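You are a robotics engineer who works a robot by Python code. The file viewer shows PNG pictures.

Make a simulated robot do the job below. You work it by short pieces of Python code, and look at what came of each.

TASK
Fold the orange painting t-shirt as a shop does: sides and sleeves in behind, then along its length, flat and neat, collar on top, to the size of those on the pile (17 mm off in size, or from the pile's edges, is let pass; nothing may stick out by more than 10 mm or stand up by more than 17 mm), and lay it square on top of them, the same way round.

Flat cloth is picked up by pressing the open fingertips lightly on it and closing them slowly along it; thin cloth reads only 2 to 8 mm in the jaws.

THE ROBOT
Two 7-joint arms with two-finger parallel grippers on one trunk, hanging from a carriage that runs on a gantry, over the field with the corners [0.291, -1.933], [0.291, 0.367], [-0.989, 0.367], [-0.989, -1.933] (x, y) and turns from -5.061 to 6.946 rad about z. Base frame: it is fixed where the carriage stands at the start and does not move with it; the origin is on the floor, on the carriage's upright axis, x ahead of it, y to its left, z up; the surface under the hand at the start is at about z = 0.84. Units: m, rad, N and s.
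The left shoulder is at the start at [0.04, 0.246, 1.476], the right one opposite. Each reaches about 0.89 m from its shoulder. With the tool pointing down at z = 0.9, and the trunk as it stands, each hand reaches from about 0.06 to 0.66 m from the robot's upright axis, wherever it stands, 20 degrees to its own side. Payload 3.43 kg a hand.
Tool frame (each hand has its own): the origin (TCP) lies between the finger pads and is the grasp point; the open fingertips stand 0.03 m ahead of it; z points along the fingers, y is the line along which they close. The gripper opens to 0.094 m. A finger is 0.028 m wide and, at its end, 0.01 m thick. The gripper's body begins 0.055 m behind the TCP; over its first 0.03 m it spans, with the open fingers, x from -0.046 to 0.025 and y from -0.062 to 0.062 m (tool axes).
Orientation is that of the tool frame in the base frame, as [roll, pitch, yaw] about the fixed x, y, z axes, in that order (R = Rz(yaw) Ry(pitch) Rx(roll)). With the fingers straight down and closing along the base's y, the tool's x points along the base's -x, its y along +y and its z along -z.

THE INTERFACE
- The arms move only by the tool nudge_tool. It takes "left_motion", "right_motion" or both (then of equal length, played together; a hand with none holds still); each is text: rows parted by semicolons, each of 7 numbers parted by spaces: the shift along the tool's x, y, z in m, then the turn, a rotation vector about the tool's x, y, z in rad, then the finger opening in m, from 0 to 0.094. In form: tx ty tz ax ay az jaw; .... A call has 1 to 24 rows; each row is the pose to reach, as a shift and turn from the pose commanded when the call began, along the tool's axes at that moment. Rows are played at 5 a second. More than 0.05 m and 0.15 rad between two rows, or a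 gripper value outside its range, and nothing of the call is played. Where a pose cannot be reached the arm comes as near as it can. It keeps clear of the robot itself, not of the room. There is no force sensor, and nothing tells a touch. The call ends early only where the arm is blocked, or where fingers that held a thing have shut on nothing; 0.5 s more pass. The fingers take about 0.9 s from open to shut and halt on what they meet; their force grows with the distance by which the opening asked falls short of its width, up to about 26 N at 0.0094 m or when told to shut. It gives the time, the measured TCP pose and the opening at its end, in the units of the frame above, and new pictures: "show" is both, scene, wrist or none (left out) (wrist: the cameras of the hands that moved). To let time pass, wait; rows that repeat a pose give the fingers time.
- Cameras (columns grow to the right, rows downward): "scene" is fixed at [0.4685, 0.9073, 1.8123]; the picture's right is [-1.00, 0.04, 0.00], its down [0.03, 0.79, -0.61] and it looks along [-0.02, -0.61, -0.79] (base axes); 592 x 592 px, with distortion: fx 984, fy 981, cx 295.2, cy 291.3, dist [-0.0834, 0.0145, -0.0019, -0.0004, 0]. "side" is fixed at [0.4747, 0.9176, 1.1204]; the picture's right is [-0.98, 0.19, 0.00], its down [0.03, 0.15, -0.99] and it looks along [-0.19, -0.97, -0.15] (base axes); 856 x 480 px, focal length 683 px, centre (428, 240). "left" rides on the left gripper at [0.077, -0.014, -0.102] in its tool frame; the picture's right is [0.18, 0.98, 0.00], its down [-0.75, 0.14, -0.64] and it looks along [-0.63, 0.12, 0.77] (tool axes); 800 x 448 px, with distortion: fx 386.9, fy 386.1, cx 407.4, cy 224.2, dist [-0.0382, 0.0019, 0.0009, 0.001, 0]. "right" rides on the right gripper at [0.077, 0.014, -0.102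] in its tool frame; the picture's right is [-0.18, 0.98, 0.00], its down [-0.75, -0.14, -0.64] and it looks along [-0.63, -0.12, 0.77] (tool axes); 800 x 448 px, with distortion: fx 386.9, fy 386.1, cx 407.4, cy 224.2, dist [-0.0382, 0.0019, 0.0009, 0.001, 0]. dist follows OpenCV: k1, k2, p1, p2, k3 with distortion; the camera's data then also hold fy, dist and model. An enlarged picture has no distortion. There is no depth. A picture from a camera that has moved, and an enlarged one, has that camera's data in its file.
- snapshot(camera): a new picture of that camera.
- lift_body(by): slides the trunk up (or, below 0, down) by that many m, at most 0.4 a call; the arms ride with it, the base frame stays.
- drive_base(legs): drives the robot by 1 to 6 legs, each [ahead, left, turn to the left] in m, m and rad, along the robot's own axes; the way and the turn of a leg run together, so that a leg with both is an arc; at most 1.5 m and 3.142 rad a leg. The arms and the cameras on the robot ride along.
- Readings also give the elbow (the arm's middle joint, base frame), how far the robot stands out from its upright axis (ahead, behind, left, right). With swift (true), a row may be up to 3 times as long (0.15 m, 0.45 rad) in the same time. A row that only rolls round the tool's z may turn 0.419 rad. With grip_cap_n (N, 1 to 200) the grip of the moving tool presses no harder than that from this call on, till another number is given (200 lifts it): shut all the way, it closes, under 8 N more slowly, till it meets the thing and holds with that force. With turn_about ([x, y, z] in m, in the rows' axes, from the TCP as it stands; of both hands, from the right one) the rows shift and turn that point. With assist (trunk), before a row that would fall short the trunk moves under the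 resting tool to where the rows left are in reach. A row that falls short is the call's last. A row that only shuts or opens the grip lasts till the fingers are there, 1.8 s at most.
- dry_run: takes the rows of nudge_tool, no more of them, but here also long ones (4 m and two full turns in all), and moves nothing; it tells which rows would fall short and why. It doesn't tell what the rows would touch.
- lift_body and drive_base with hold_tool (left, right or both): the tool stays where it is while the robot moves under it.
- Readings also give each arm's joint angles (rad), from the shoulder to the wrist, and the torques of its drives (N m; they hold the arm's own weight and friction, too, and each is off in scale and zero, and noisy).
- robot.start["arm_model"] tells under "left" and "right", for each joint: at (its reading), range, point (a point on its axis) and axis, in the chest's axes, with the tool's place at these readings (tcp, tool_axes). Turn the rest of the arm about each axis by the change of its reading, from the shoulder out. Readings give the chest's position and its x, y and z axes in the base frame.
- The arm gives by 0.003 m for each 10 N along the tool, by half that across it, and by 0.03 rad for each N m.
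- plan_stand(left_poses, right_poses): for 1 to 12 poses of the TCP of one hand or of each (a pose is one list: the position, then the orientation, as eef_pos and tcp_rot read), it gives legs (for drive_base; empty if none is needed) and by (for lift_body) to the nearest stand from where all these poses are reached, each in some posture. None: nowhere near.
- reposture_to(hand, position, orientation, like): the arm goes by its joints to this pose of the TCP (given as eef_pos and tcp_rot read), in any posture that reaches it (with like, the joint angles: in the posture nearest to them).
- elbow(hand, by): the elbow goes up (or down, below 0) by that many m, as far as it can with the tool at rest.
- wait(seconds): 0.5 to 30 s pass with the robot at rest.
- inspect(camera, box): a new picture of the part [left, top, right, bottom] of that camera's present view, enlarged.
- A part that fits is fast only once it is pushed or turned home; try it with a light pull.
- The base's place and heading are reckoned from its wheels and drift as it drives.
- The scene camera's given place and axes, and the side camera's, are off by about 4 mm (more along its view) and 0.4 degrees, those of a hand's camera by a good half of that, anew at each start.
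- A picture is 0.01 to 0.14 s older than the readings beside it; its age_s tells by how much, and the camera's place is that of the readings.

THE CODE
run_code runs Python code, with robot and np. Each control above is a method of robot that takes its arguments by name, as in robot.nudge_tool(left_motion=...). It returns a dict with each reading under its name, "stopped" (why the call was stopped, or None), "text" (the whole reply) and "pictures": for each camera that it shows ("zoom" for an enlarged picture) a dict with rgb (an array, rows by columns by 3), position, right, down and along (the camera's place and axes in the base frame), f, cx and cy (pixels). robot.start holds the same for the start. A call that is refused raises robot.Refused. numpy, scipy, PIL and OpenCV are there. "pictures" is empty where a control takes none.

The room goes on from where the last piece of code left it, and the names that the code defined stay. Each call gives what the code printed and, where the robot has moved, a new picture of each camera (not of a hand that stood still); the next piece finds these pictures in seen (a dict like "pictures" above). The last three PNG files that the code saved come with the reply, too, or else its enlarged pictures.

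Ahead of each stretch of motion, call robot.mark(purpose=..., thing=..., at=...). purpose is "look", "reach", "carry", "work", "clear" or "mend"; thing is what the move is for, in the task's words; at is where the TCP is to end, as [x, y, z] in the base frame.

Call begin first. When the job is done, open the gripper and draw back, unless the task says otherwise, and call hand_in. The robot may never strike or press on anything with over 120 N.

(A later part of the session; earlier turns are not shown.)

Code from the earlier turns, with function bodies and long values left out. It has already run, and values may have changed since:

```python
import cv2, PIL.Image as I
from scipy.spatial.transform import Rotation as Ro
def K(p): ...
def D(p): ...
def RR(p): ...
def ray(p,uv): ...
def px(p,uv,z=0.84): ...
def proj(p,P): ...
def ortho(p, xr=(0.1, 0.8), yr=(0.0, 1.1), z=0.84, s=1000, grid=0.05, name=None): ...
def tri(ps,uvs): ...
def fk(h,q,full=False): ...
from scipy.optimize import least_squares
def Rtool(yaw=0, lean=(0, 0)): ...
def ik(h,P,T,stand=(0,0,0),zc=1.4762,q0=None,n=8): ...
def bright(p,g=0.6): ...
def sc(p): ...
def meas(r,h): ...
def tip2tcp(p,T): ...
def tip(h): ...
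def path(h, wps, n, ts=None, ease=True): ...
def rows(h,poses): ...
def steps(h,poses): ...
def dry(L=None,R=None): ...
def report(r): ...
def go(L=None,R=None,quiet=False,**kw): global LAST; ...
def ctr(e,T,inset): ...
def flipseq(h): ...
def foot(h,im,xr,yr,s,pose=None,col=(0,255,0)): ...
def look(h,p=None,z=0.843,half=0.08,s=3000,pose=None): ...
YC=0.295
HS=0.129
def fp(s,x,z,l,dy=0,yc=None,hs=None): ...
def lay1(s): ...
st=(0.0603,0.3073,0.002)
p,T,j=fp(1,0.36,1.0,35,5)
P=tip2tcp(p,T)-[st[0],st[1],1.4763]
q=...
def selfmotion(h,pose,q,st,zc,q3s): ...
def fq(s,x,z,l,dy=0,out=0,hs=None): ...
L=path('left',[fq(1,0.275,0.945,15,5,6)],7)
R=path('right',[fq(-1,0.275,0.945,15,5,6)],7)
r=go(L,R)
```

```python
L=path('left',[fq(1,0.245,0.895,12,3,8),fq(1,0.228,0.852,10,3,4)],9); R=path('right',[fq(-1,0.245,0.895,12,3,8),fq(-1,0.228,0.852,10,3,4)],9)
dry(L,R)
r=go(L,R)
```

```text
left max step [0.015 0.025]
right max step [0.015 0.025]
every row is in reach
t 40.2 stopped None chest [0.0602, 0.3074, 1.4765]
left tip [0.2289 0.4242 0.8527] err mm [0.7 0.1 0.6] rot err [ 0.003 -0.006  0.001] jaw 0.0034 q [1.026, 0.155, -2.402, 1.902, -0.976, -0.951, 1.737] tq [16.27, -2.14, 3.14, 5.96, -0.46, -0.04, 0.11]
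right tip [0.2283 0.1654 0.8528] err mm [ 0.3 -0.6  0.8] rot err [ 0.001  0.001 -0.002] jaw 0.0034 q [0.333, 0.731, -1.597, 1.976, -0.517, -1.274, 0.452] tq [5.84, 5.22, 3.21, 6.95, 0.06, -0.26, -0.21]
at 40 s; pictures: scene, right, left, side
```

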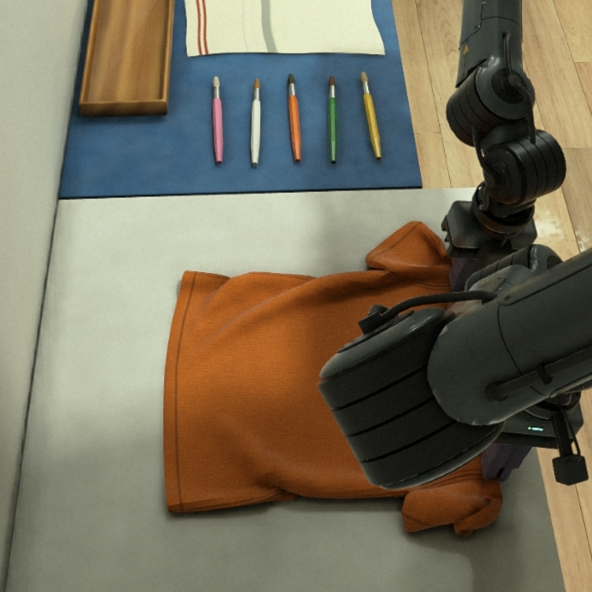

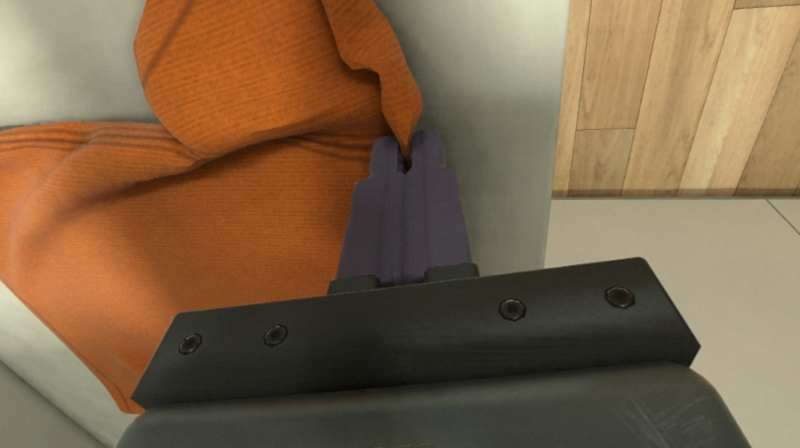

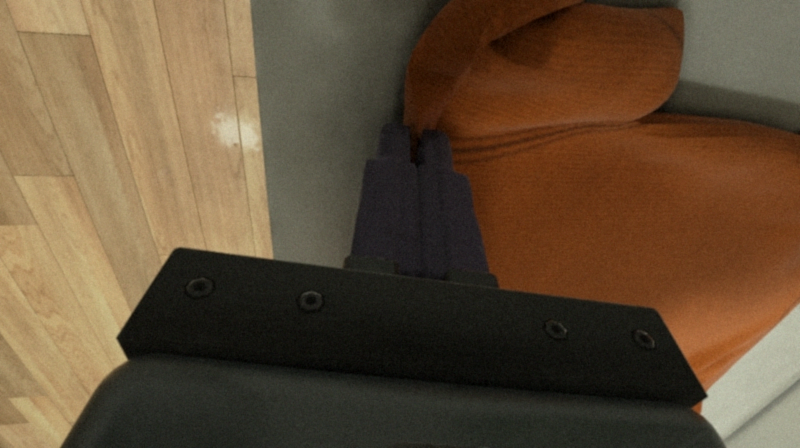

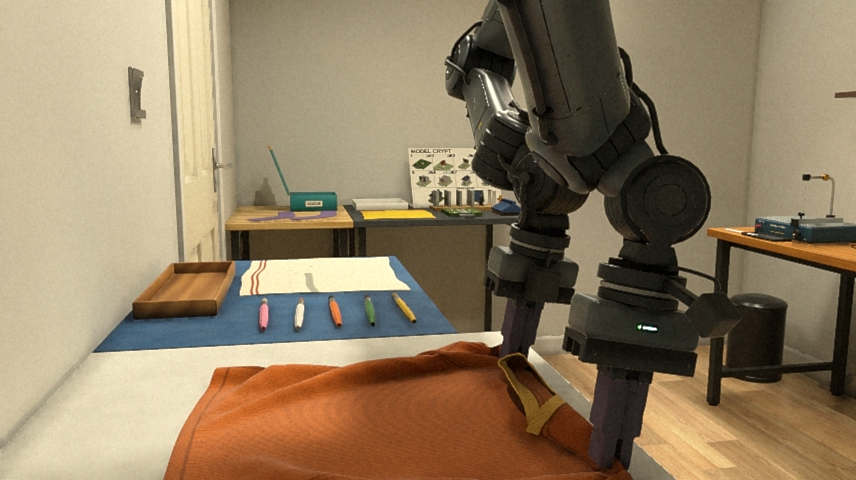

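```python
def wj(p,j): return (p[0],p[1],j)
L=path('left',[wj(fq(1,0.222,0.853,4,3,2),0.055)],5,ease=False); R=path('right',[wj(fq(-1,0.222,0.853,4,3,2),0.055)],5,ease=False)
L[0]=wj(L[0],0.014); R[0]=wj(R[0],0.014)
robot.mark(purpose='clear',thing='orange painting t-shirt',at=[0.22,0.424,0.883])
r=go(L,R)
a=robot.inspect(camera='side',box=[400,320,700,480])
```

```text
t 41.9 stopped None chest [0.0601, 0.3073, 1.4765]
left tip [0.2222 0.4239 0.8529] err mm [ 0.2 -0.1 -0.1] rot err [-0.     0.    -0.001] jaw 0.0553 q [0.983, 0.318, -2.281, 1.92, -0.899, -0.883, 1.484] tq [16.45, -1.4, 3.33, 6.08, -0.03, -0.02, 0.09]
right tip [0.2227 0.1654 0.8535] err mm [ 0.7 -0.7  0.5] rot err [ 0.004 -0.001 -0.   ] jaw 0.0555 q [0.161, 0.721, -1.3, 1.962, -0.798, -1.206, 0.494] tq [6.21, 5.74, 2.71, 6.87, 0.13, 0.04, -0.25]
at 42 s; pictures: scene, right, left, side, 046_zoom.png
```

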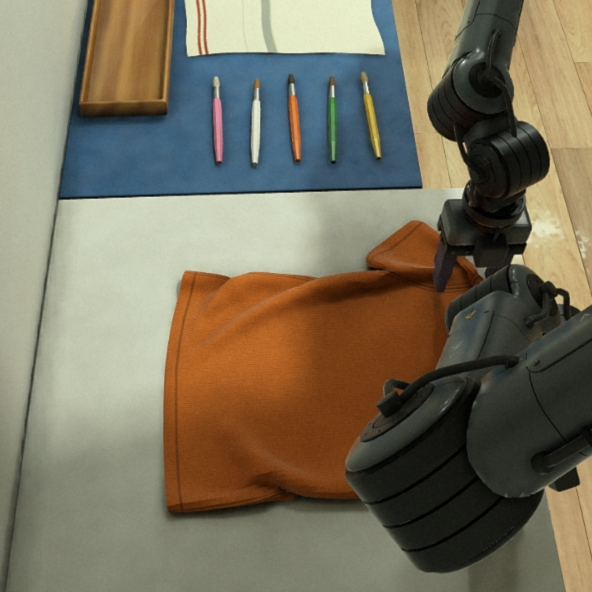

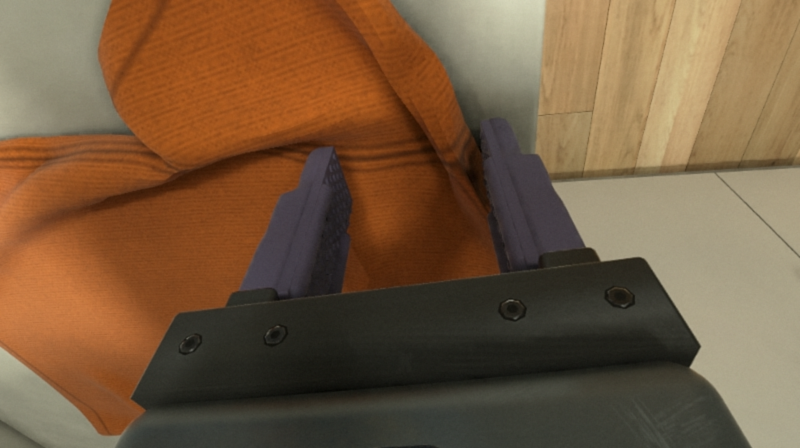

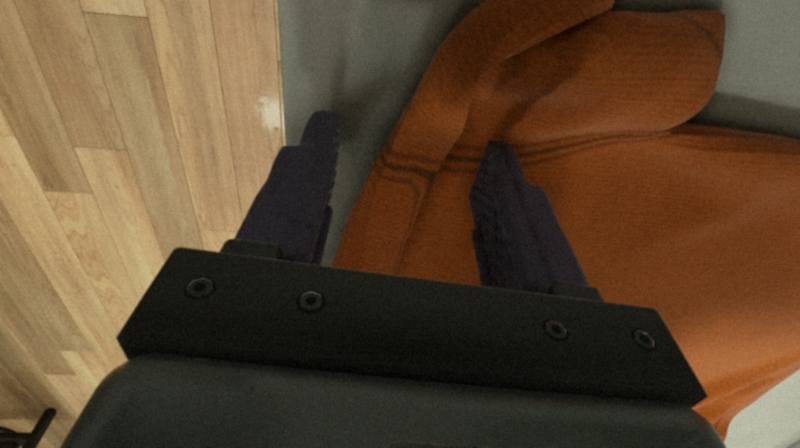

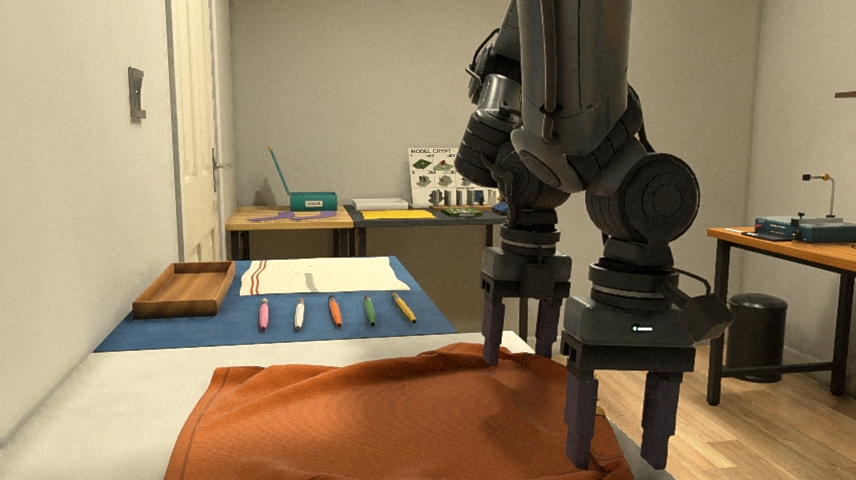

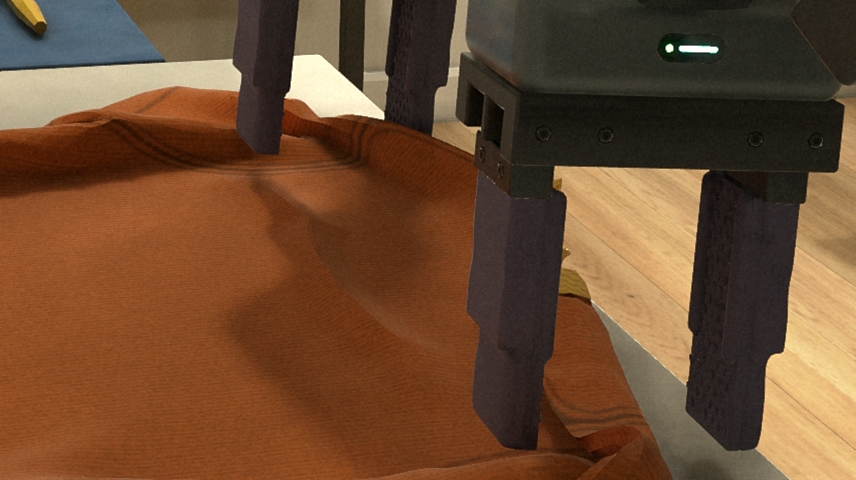

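```python
def P_(x,y,z,yaw=0,lean=(0,0),j=0.0): return (np.array([x,y,z],float),Rtool(yaw,lean),j)
L=path('left',[P_(0.222,0.428,0.895,-88,(3,0),0.055),P_(0.245,0.53,0.97,-15,(0,0),0.05)],14)
R=path('right',[P_(0.222,0.162,0.895,88,(3,0),0.055),P_(0.245,0.06,0.97,15,(0,0),0.05)],14)
dry(L,R)
robot.mark(purpose='reach',thing='sleeves of the orange t-shirt',at=[0.245,0.53,1.0])
r=go(L,R)
ortho(sc(seen['scene']),xr=(0.1,0.7),yr=(0.0,0.6),z=0.845,s=1500,name='a.png');
```

```text
left max step [0.026 0.134]
right max step [0.026 0.134]
every row is in reach
t 45.8 stopped None chest [0.0602, 0.3074, 1.4761]
left tip [0.2457 0.5304 0.9701] err mm [0.6 0.3 0.1] rot err [ 0.003 -0.003  0.002] jaw 0.0492 q [1.021, 0.939, -1.943, 2.339, -1.148, -0.794, 2.599] tq [13.7, 3.81, 3.41, 6.24, -0.12, -0.04, 0.09]
right tip [0.2461 0.0591 0.97  ] err mm [ 1.1 -0.8  0. ] rot err [-0.002  0.002  0.002] jaw 0.0494 q [0.716, 1.091, -1.588, 2.339, -1.206, -0.808, 2.402] tq [9.25, 8.1, 4.64, 5.15, -0.1, 0.0, -0.21]
at 46 s; pictures: scene, right, left, side, a.png
```

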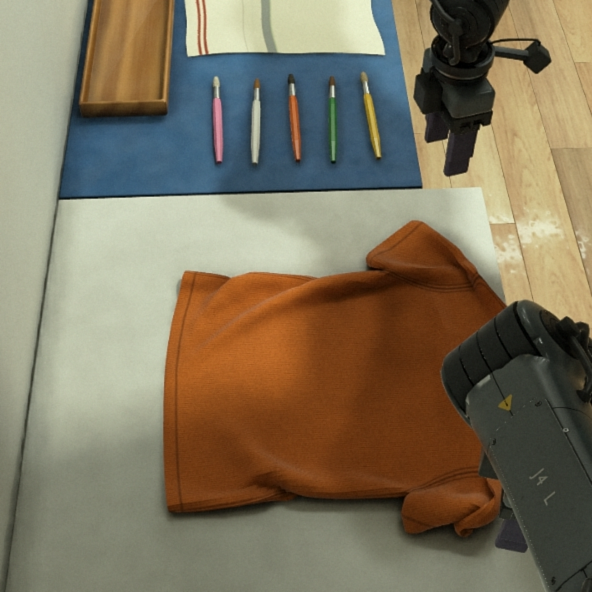

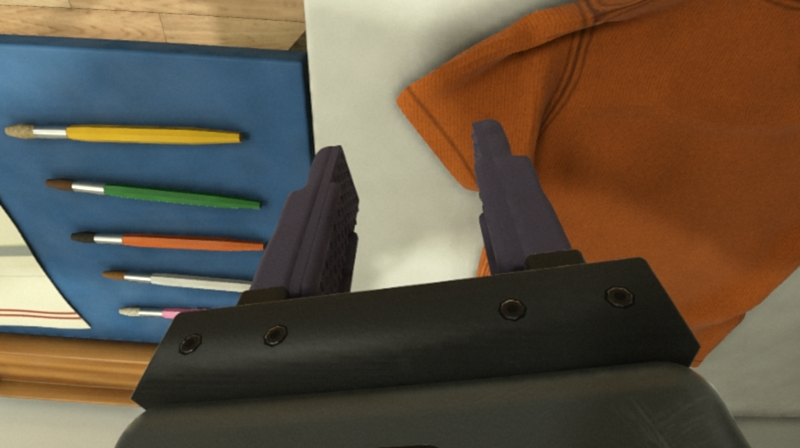

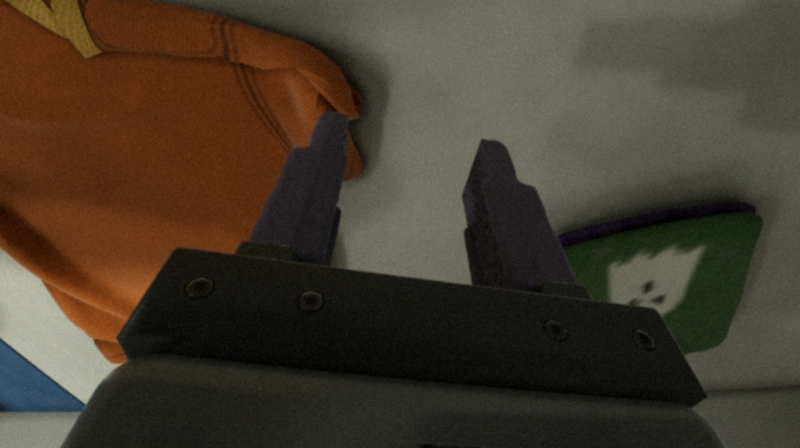

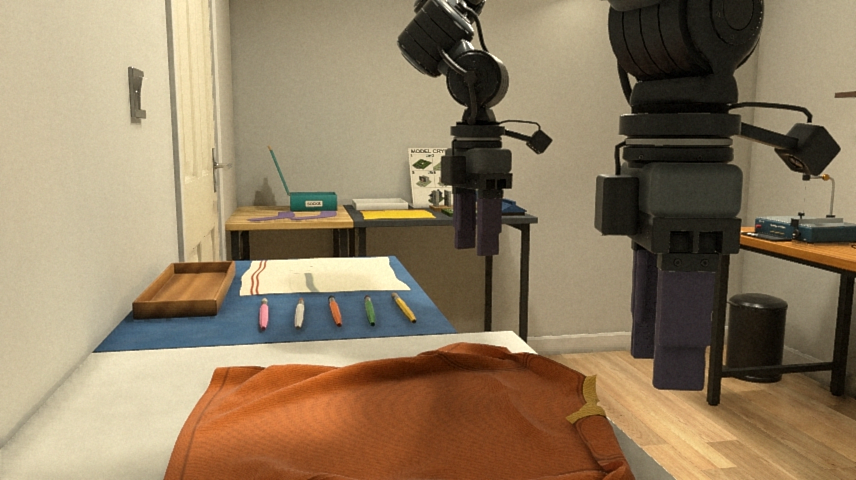

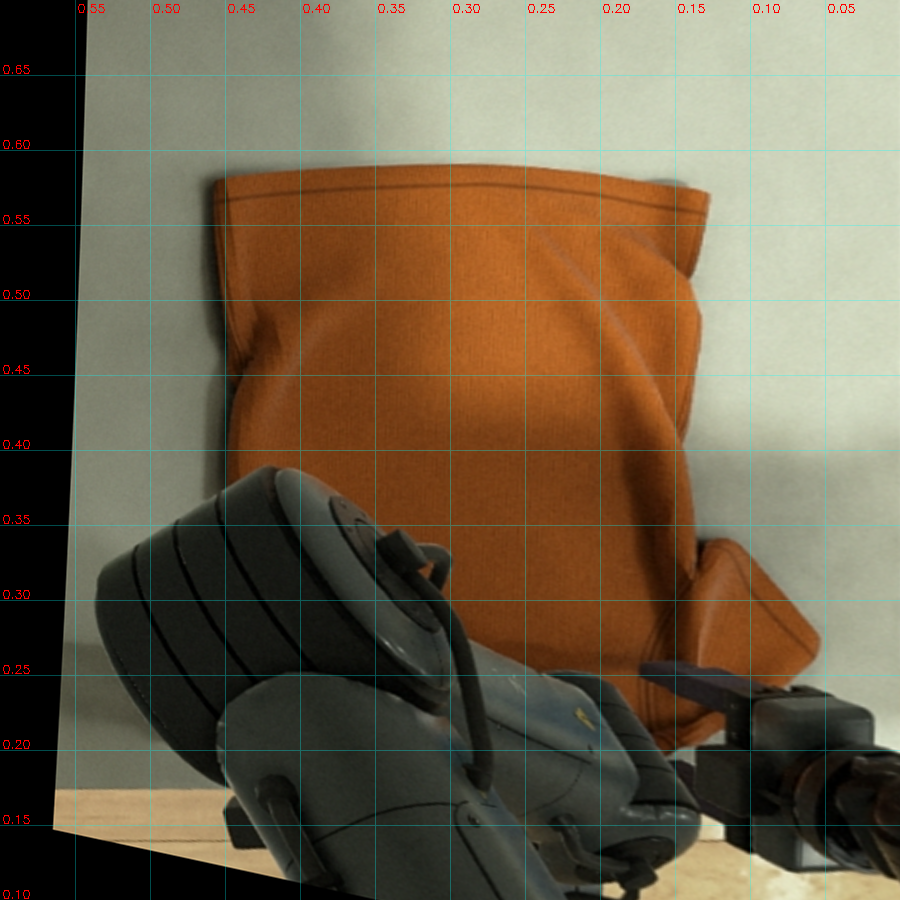

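```python
S5=dict(seen)
z1=robot.inspect(camera='scene',box=[390,450,520,560])['pictures']['zoom']
z2=robot.inspect(camera='left',box=[160,0,420,200])['pictures']['zoom']
z3=robot.inspect(camera='scene',box=[350,200,510,330])['pictures']['zoom']
I.fromarray(bright(z1,0.7)['rgb']).save('a.png');I.fromarray(bright(z2,0.6)['rgb']).save('b.png');I.fromarray(bright(z3,0.8)['rgb']).save('c.png')
```

```text
at 46 s; pictures: a.png, b.png, c.png
```

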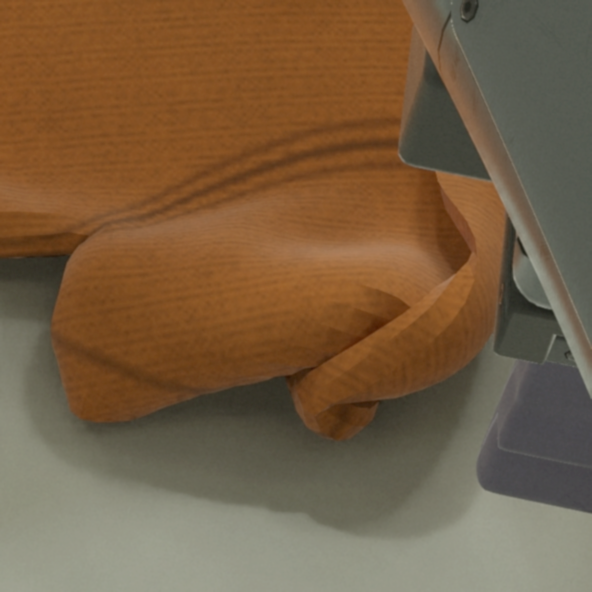

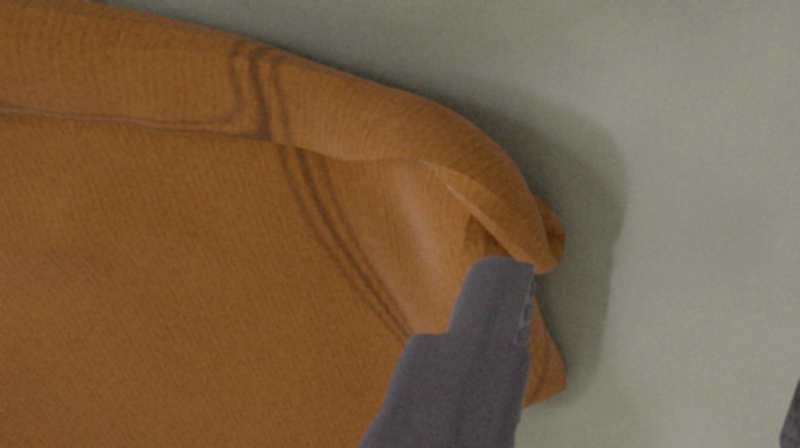

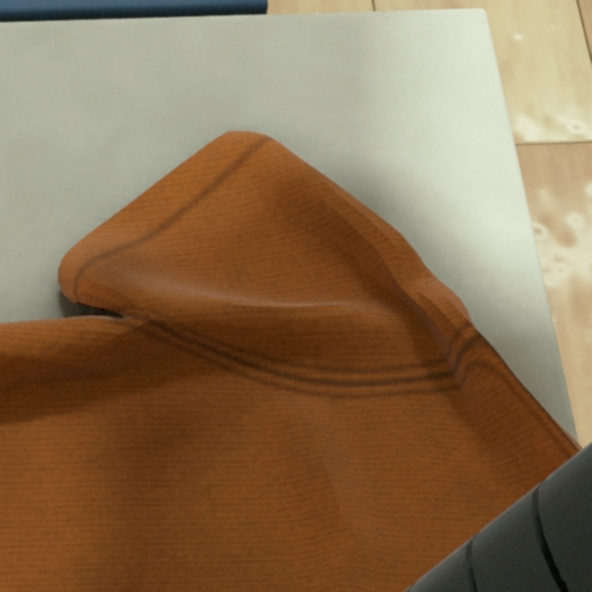

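```python
ortho(sc(S5['scene']),xr=(0.1,0.65),yr=(0.0,0.6),z=0.845,s=1500,name='a.png')
ortho(bright(S5['left']),xr=(0.1,0.65),yr=(0.0,0.6),z=0.845,s=1500,name='b.png')
ortho(bright(S5['right'],0.8),xr=(0.1,0.65),yr=(0.0,0.6),z=0.845,s=1500,name='c.png');
```

```text
at 46 s; pictures: a.png, b.png, c.png
```

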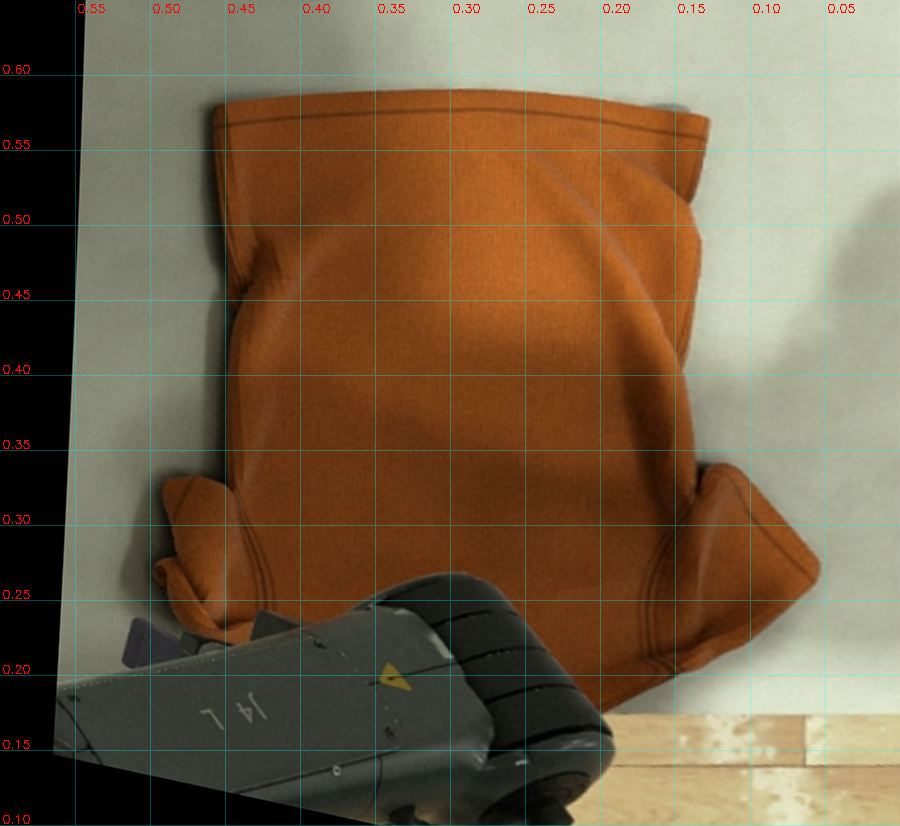

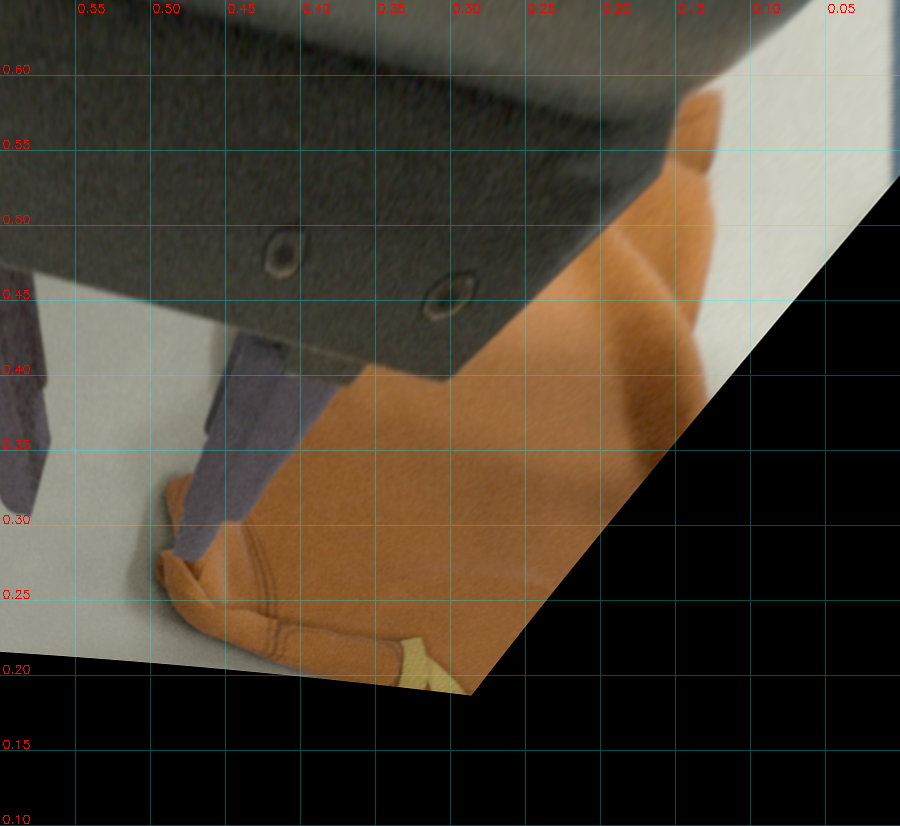

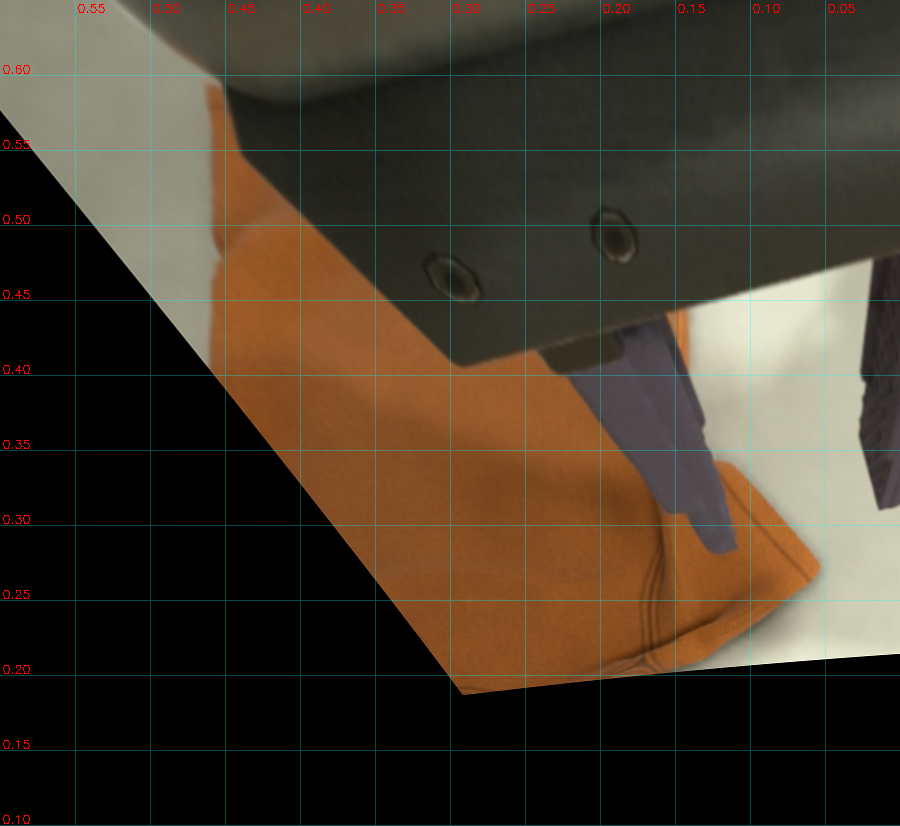

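```python
for nm,a,b in [('twist',(305,380),(545,268)),('bend',(468,255),(420,160)),('bottom',(340,438),(562,240)),('lowcorner',(85,420),(565,385)),('edge mid',(400,315),(480,215))]:
    P,e=tri([sc(z1),z2],[a,b]); print(nm,P.round(4),np.round(e,4))
print('right cuff corner',tri([sc(S5['scene']),S5['right']],[(401,222),(398,98)]))
z4=robot.inspect(camera='side',box=[480,340,680,480])['pictures']['zoom']
z5=robot.inspect(camera='right',box=[380,0,640,200])['pictures']['zoom']
```

```text
twist [0.2768 0.4905 0.8581] [0.001 0.001]
bend [0.2374 0.4655 0.8707] [0.0003 0.0003]
bottom [0.2701 0.4986 0.85  ] [0.0019 0.0019]
lowcorner [0.3273 0.4898 0.8437] [0.0012 0.0012]
edge mid [0.2548 0.4777 0.8669] [0.0006 0.0006]
right cuff corner (array([0.28223746, 0.05124294, 0.83273886]), [np.float64(0.00694752704877215), np.float64(0.006947527048772101)])
at 46 s; pictures: 054_zoom.png, 055_zoom.png
```

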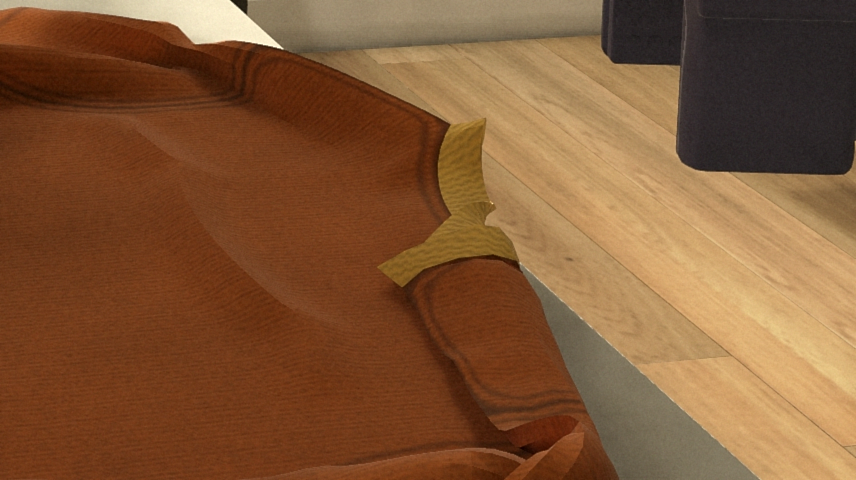

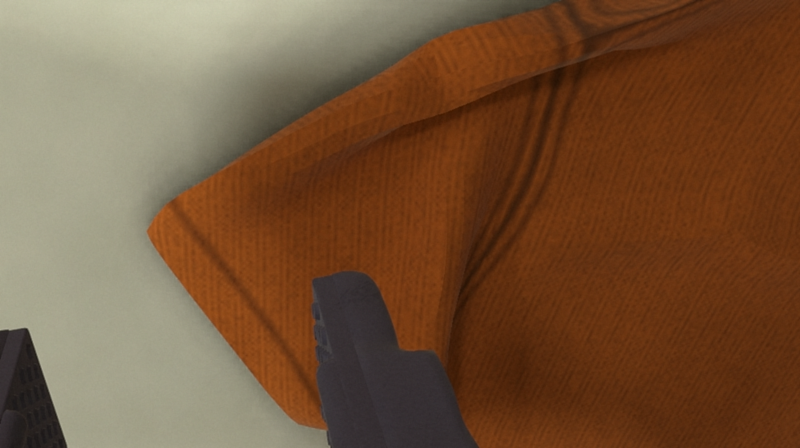

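```python
gL=np.array([0.264,0.486]); gR=np.array([0.275,0.083])
L=path('left',[P_(*gL,0.885,30,(0,0),0.036)],8); R=path('right',[P_(*gR,0.875,-5,(0,0),0.034)],8)
dry(L+[P_(*gL,0.85,30,(0,0),0.036),P_(0.25,0.505,0.89,45),P_(0.232,0.52,0.86,57)],R+[P_(*gR,0.84,-5),P_(0.26,0.06,0.85,0),P_(0.26,0.06,0.85,0)])
```

```text
left max step [0.046 0.262]
right max step [0.035 0.087]
every row is in reach
at 46 s; pictures: scene, side
```

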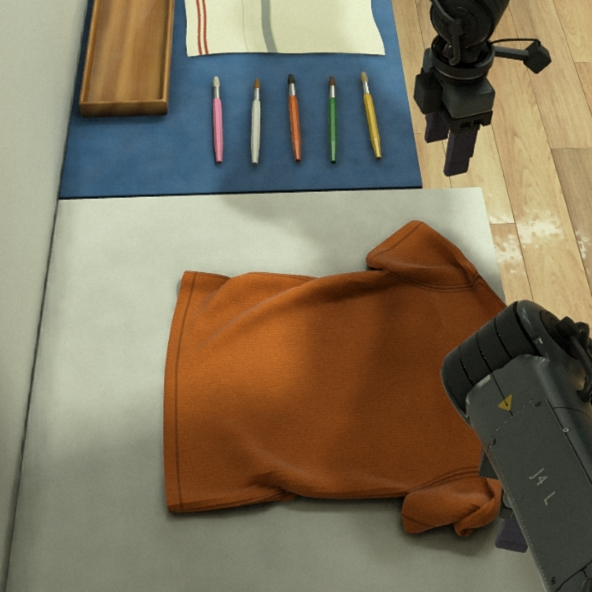

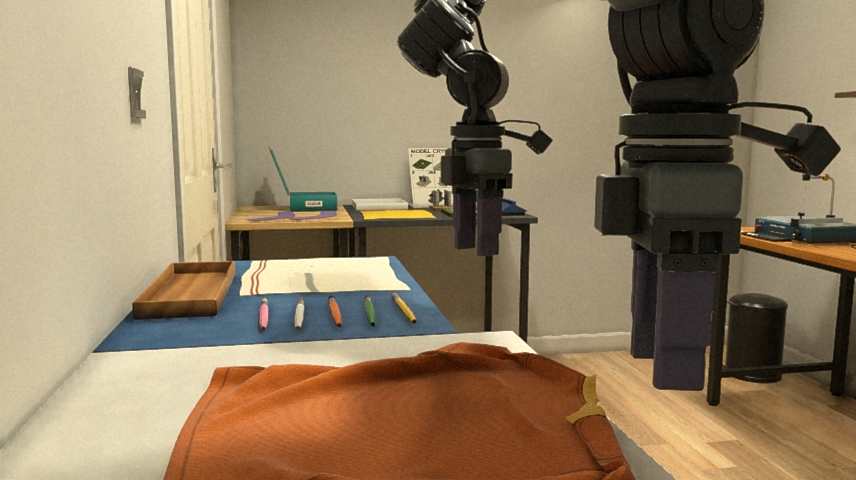

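```python
robot.mark(purpose='mend',thing='sleeves of the orange t-shirt',at=[gL[0],gL[1],0.88])
r=go(L,R,show='both'); pc=r['pictures']
I.fromarray(np.hstack([look('left',pc['left'],z=0.86),look('right',pc['right'],z=0.845)])).save('a.png')
```

```text
t 47.9 stopped None chest [0.0602, 0.3074, 1.4763]
left tip [0.2643 0.4863 0.8854] err mm [0.4 0.3 0.4] rot err [-0.     0.002  0.005] jaw 0.0372 q [0.456, 0.799, -1.403, 2.005, -1.145, -0.934, 3.016] tq [12.41, 5.11, 3.22, 6.94, 0.11, -0.05, 0.02]
right tip [0.2753 0.0831 0.8746] err mm [ 0.2  0.2 -0.4] rot err [-0.002 -0.002 -0.   ] jaw 0.0353 q [0.586, 0.923, -1.58, 1.993, -0.937, -0.824, 2.449] tq [9.68, 8.39, 4.92, 5.44, 0.08, 0.01, -0.26]
at 48 s; pictures: scene, right, left, side, a.png
```

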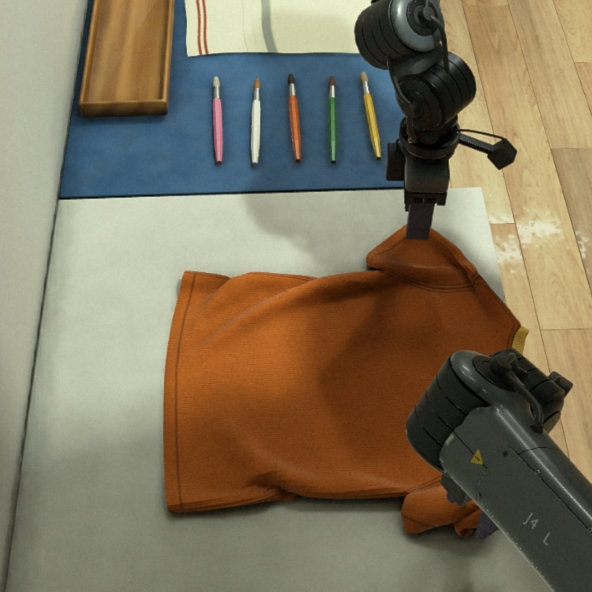

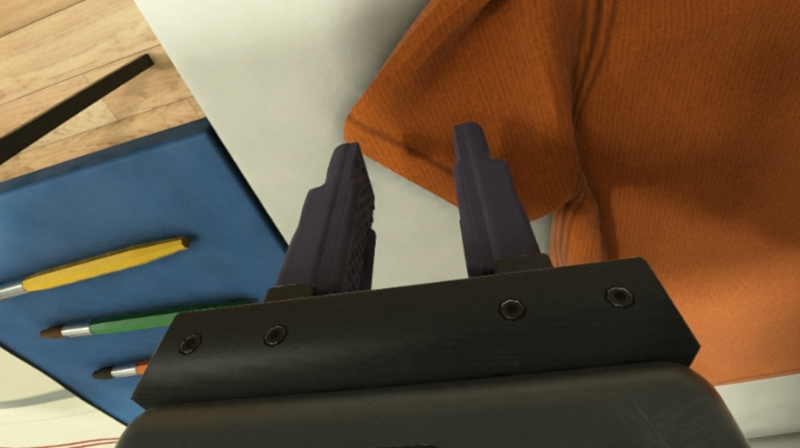

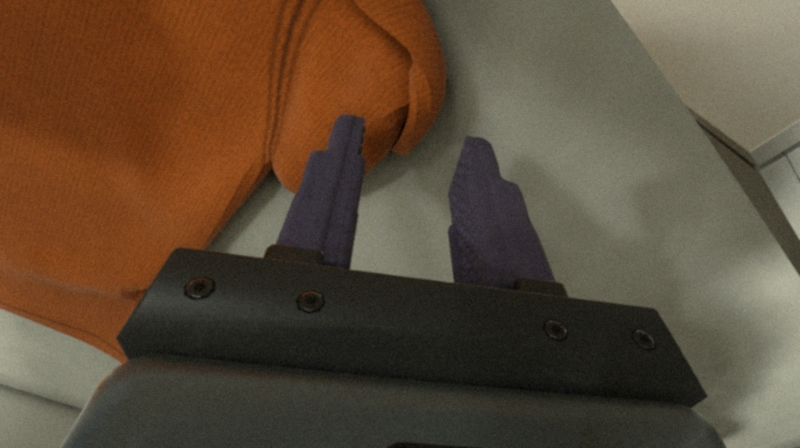

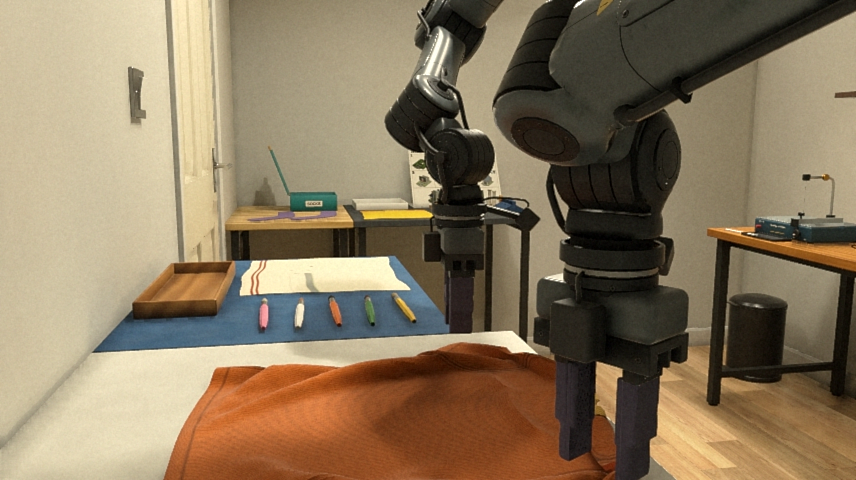

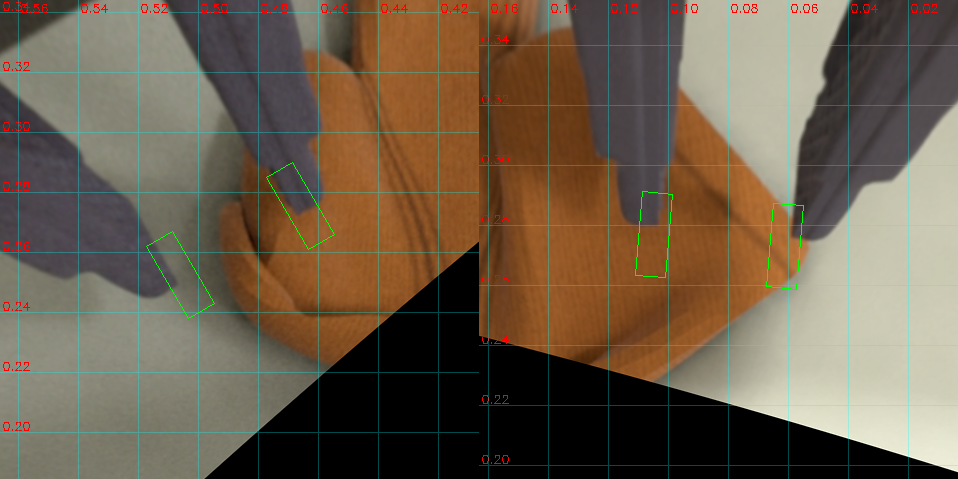

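```python
gL=np.array([0.262,0.485]); gR=np.array([0.274,0.083])
def pinch(p,T,j0,z_end=None,shift=(0,0),n=6):
    # close slowly from j0; the hand drifts by shift meanwhile
    js=list(np.linspace(j0,0.013,n+1)[1:])+[0.0,0.0,0.0]
    out=[]
    for i,j in enumerate(js):
        f=min(1,(j0-j)/(j0-0.004)); q=np.array(p,float)+np.r_[np.array(shift)*f,0]
        q[2]+=0.0001*(i+1)
        out.append((q,T,j))
    return out
L=path('left',[P_(*gL,0.850,30,(0,0),0.036)],5); R=path('right',[P_(*gR,0.8395,-5,(0,0),0.034)],5)
L+=pinch(L[-1][0],L[-1][1],0.036,shift=(-0.002,0.003)); R+=pinch(R[-1][0],R[-1][1],0.034,shift=(0,0.003))
r=go(L,R)
```

```text
t 53.2 stopped None chest [0.0604, 0.3071, 1.4765]
left tip [0.2606 0.4873 0.8512] err mm [ 0.5 -0.6  0.3] rot err [-0.003 -0.002  0.003] jaw 0.0049 q [0.417, 0.796, -1.442, 1.913, -0.944, -0.93, 2.833] tq [10.71, 6.29, 3.01, 6.91, -0.07, 0.03, 0.07]
right tip [0.2749 0.085  0.8423] err mm [ 0.8 -1.   1.9] rot err [ 0.    -0.004  0.004] jaw 0.0029 q [0.562, 0.885, -1.621, 1.892, -0.805, -0.812, 2.339] tq [8.13, 7.88, 3.67, 4.15, 0.11, 0.24, -0.22]
at 53 s; pictures: scene, right, left, side
```

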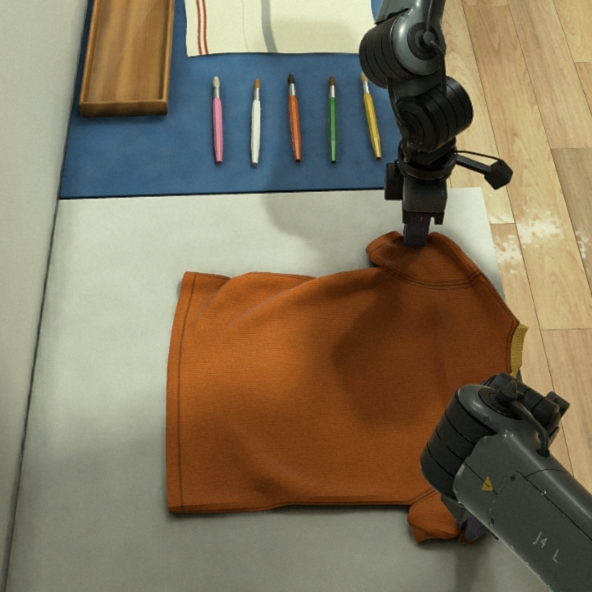

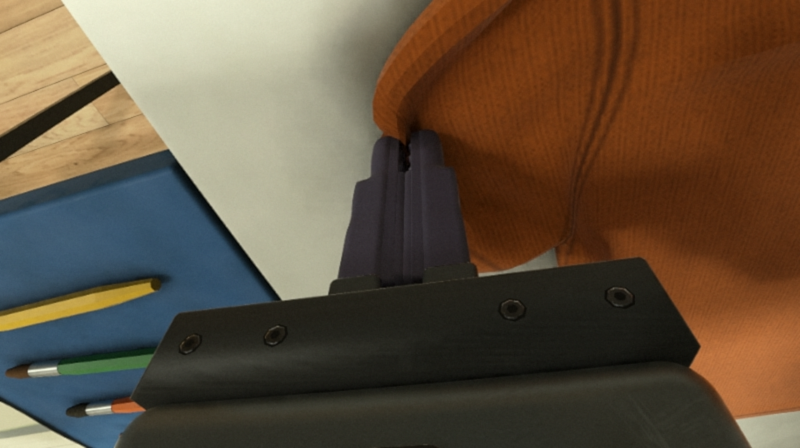

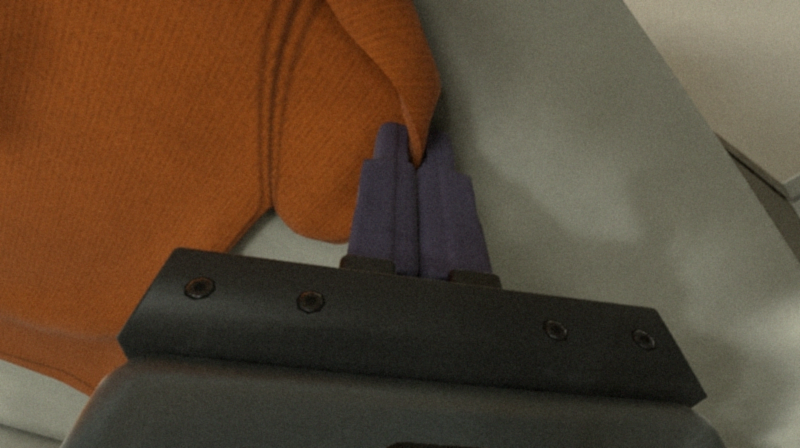

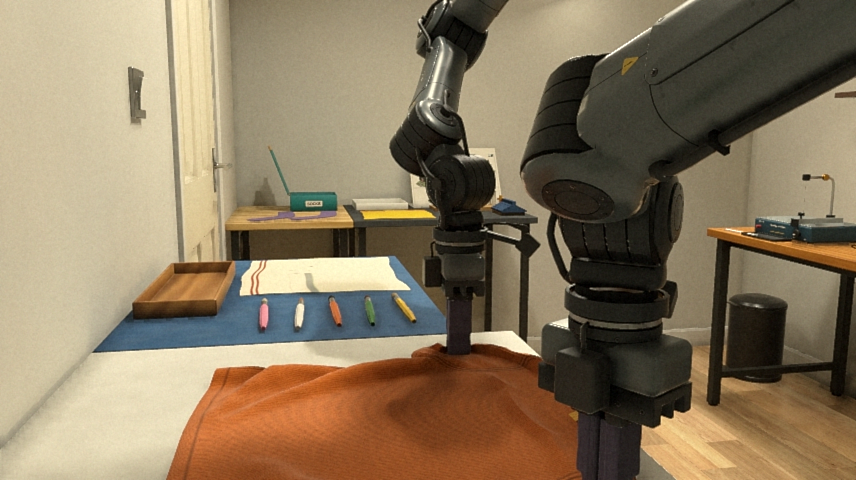

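```python
L=path('left',[P_(0.256,0.491,0.875,38),P_(0.250,0.497,0.885,50)],6); R=path('right',[P_(0.268,0.084,0.856,-5),P_(0.262,0.083,0.865,-5)],6)
dry(L,R)
r=go(L,R)
```

```text
left max step [0.011 0.075]
right max step [0.006 0.   ]
every row is in reach
t 54.9 stopped None chest [0.0602, 0.3073, 1.4757]
left tip [0.2498 0.497  0.8849] err mm [-0.2  0.1 -0.1] rot err [-0.003  0.002 -0.   ] jaw 0.0046 q [-0.101, 0.702, -0.738, 2.019, -1.269, -1.127, 3.014] tq [6.7, 5.89, 2.19, 7.75, -0.06, -0.11, 0.08]
right tip [0.2625 0.0831 0.8652] err mm [0.4 0.1 0.2] rot err [ 0.001 -0.002  0.004] jaw 0.0029 q [0.567, 0.93, -1.611, 1.99, -0.864, -0.841, 2.403] tq [9.55, 8.74, 4.54, 5.16, -0.2, 0.13, -0.19]
at 55 s; pictures: scene, right, left, side
```

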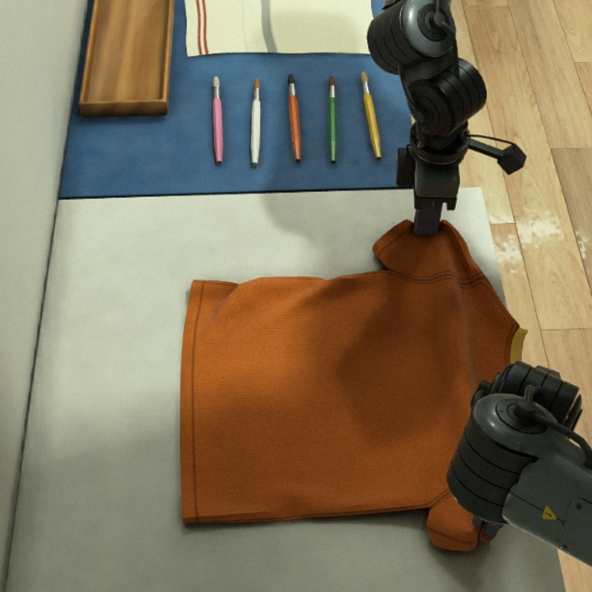

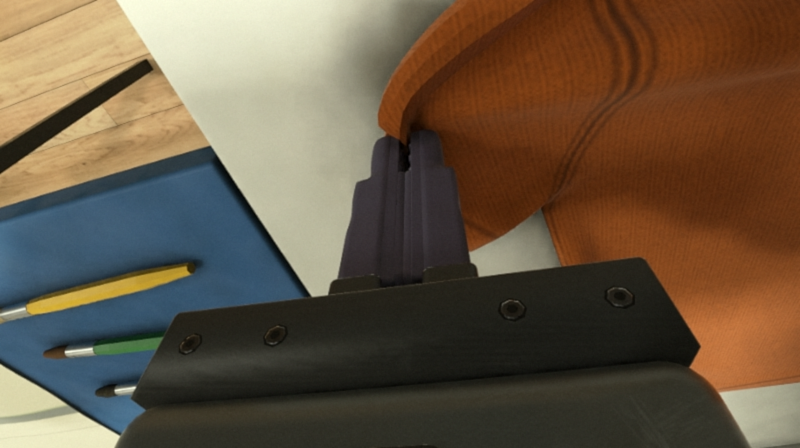

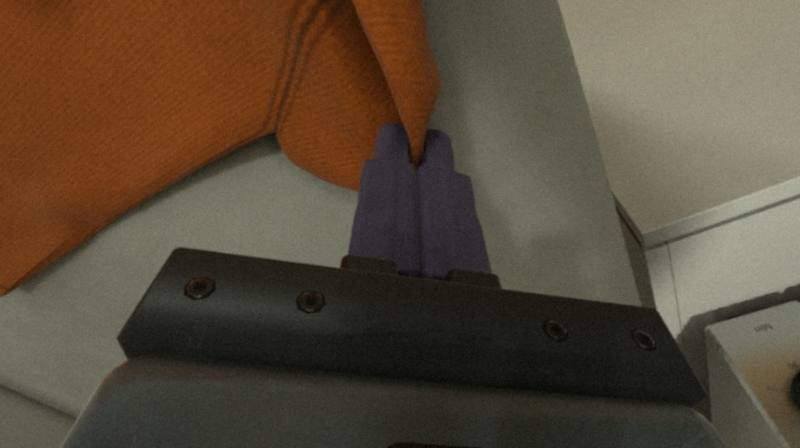

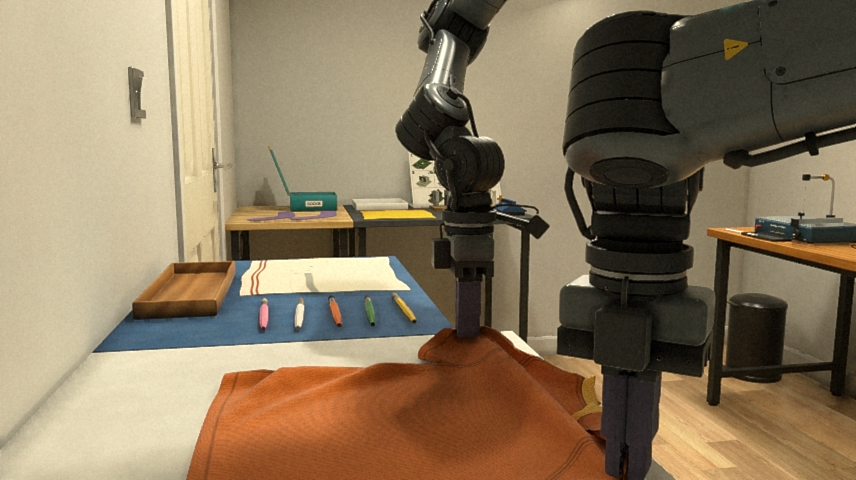

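```python
z1=robot.inspect(camera='scene',box=[410,470,530,580])['pictures']['zoom']
z4=robot.inspect(camera='side',box=[480,340,680,480])['pictures']['zoom']
I.fromarray(bright(z1,0.7)['rgb']).save('b.png');I.fromarray(bright(z4,0.7)['rgb']).save('c.png')
ortho(sc(seen['scene']),xr=(0.1,0.65),yr=(0.0,0.6),z=0.843,s=1500,name='a.png');
```

```text
at 55 s; pictures: b.png, c.png, a.png
```

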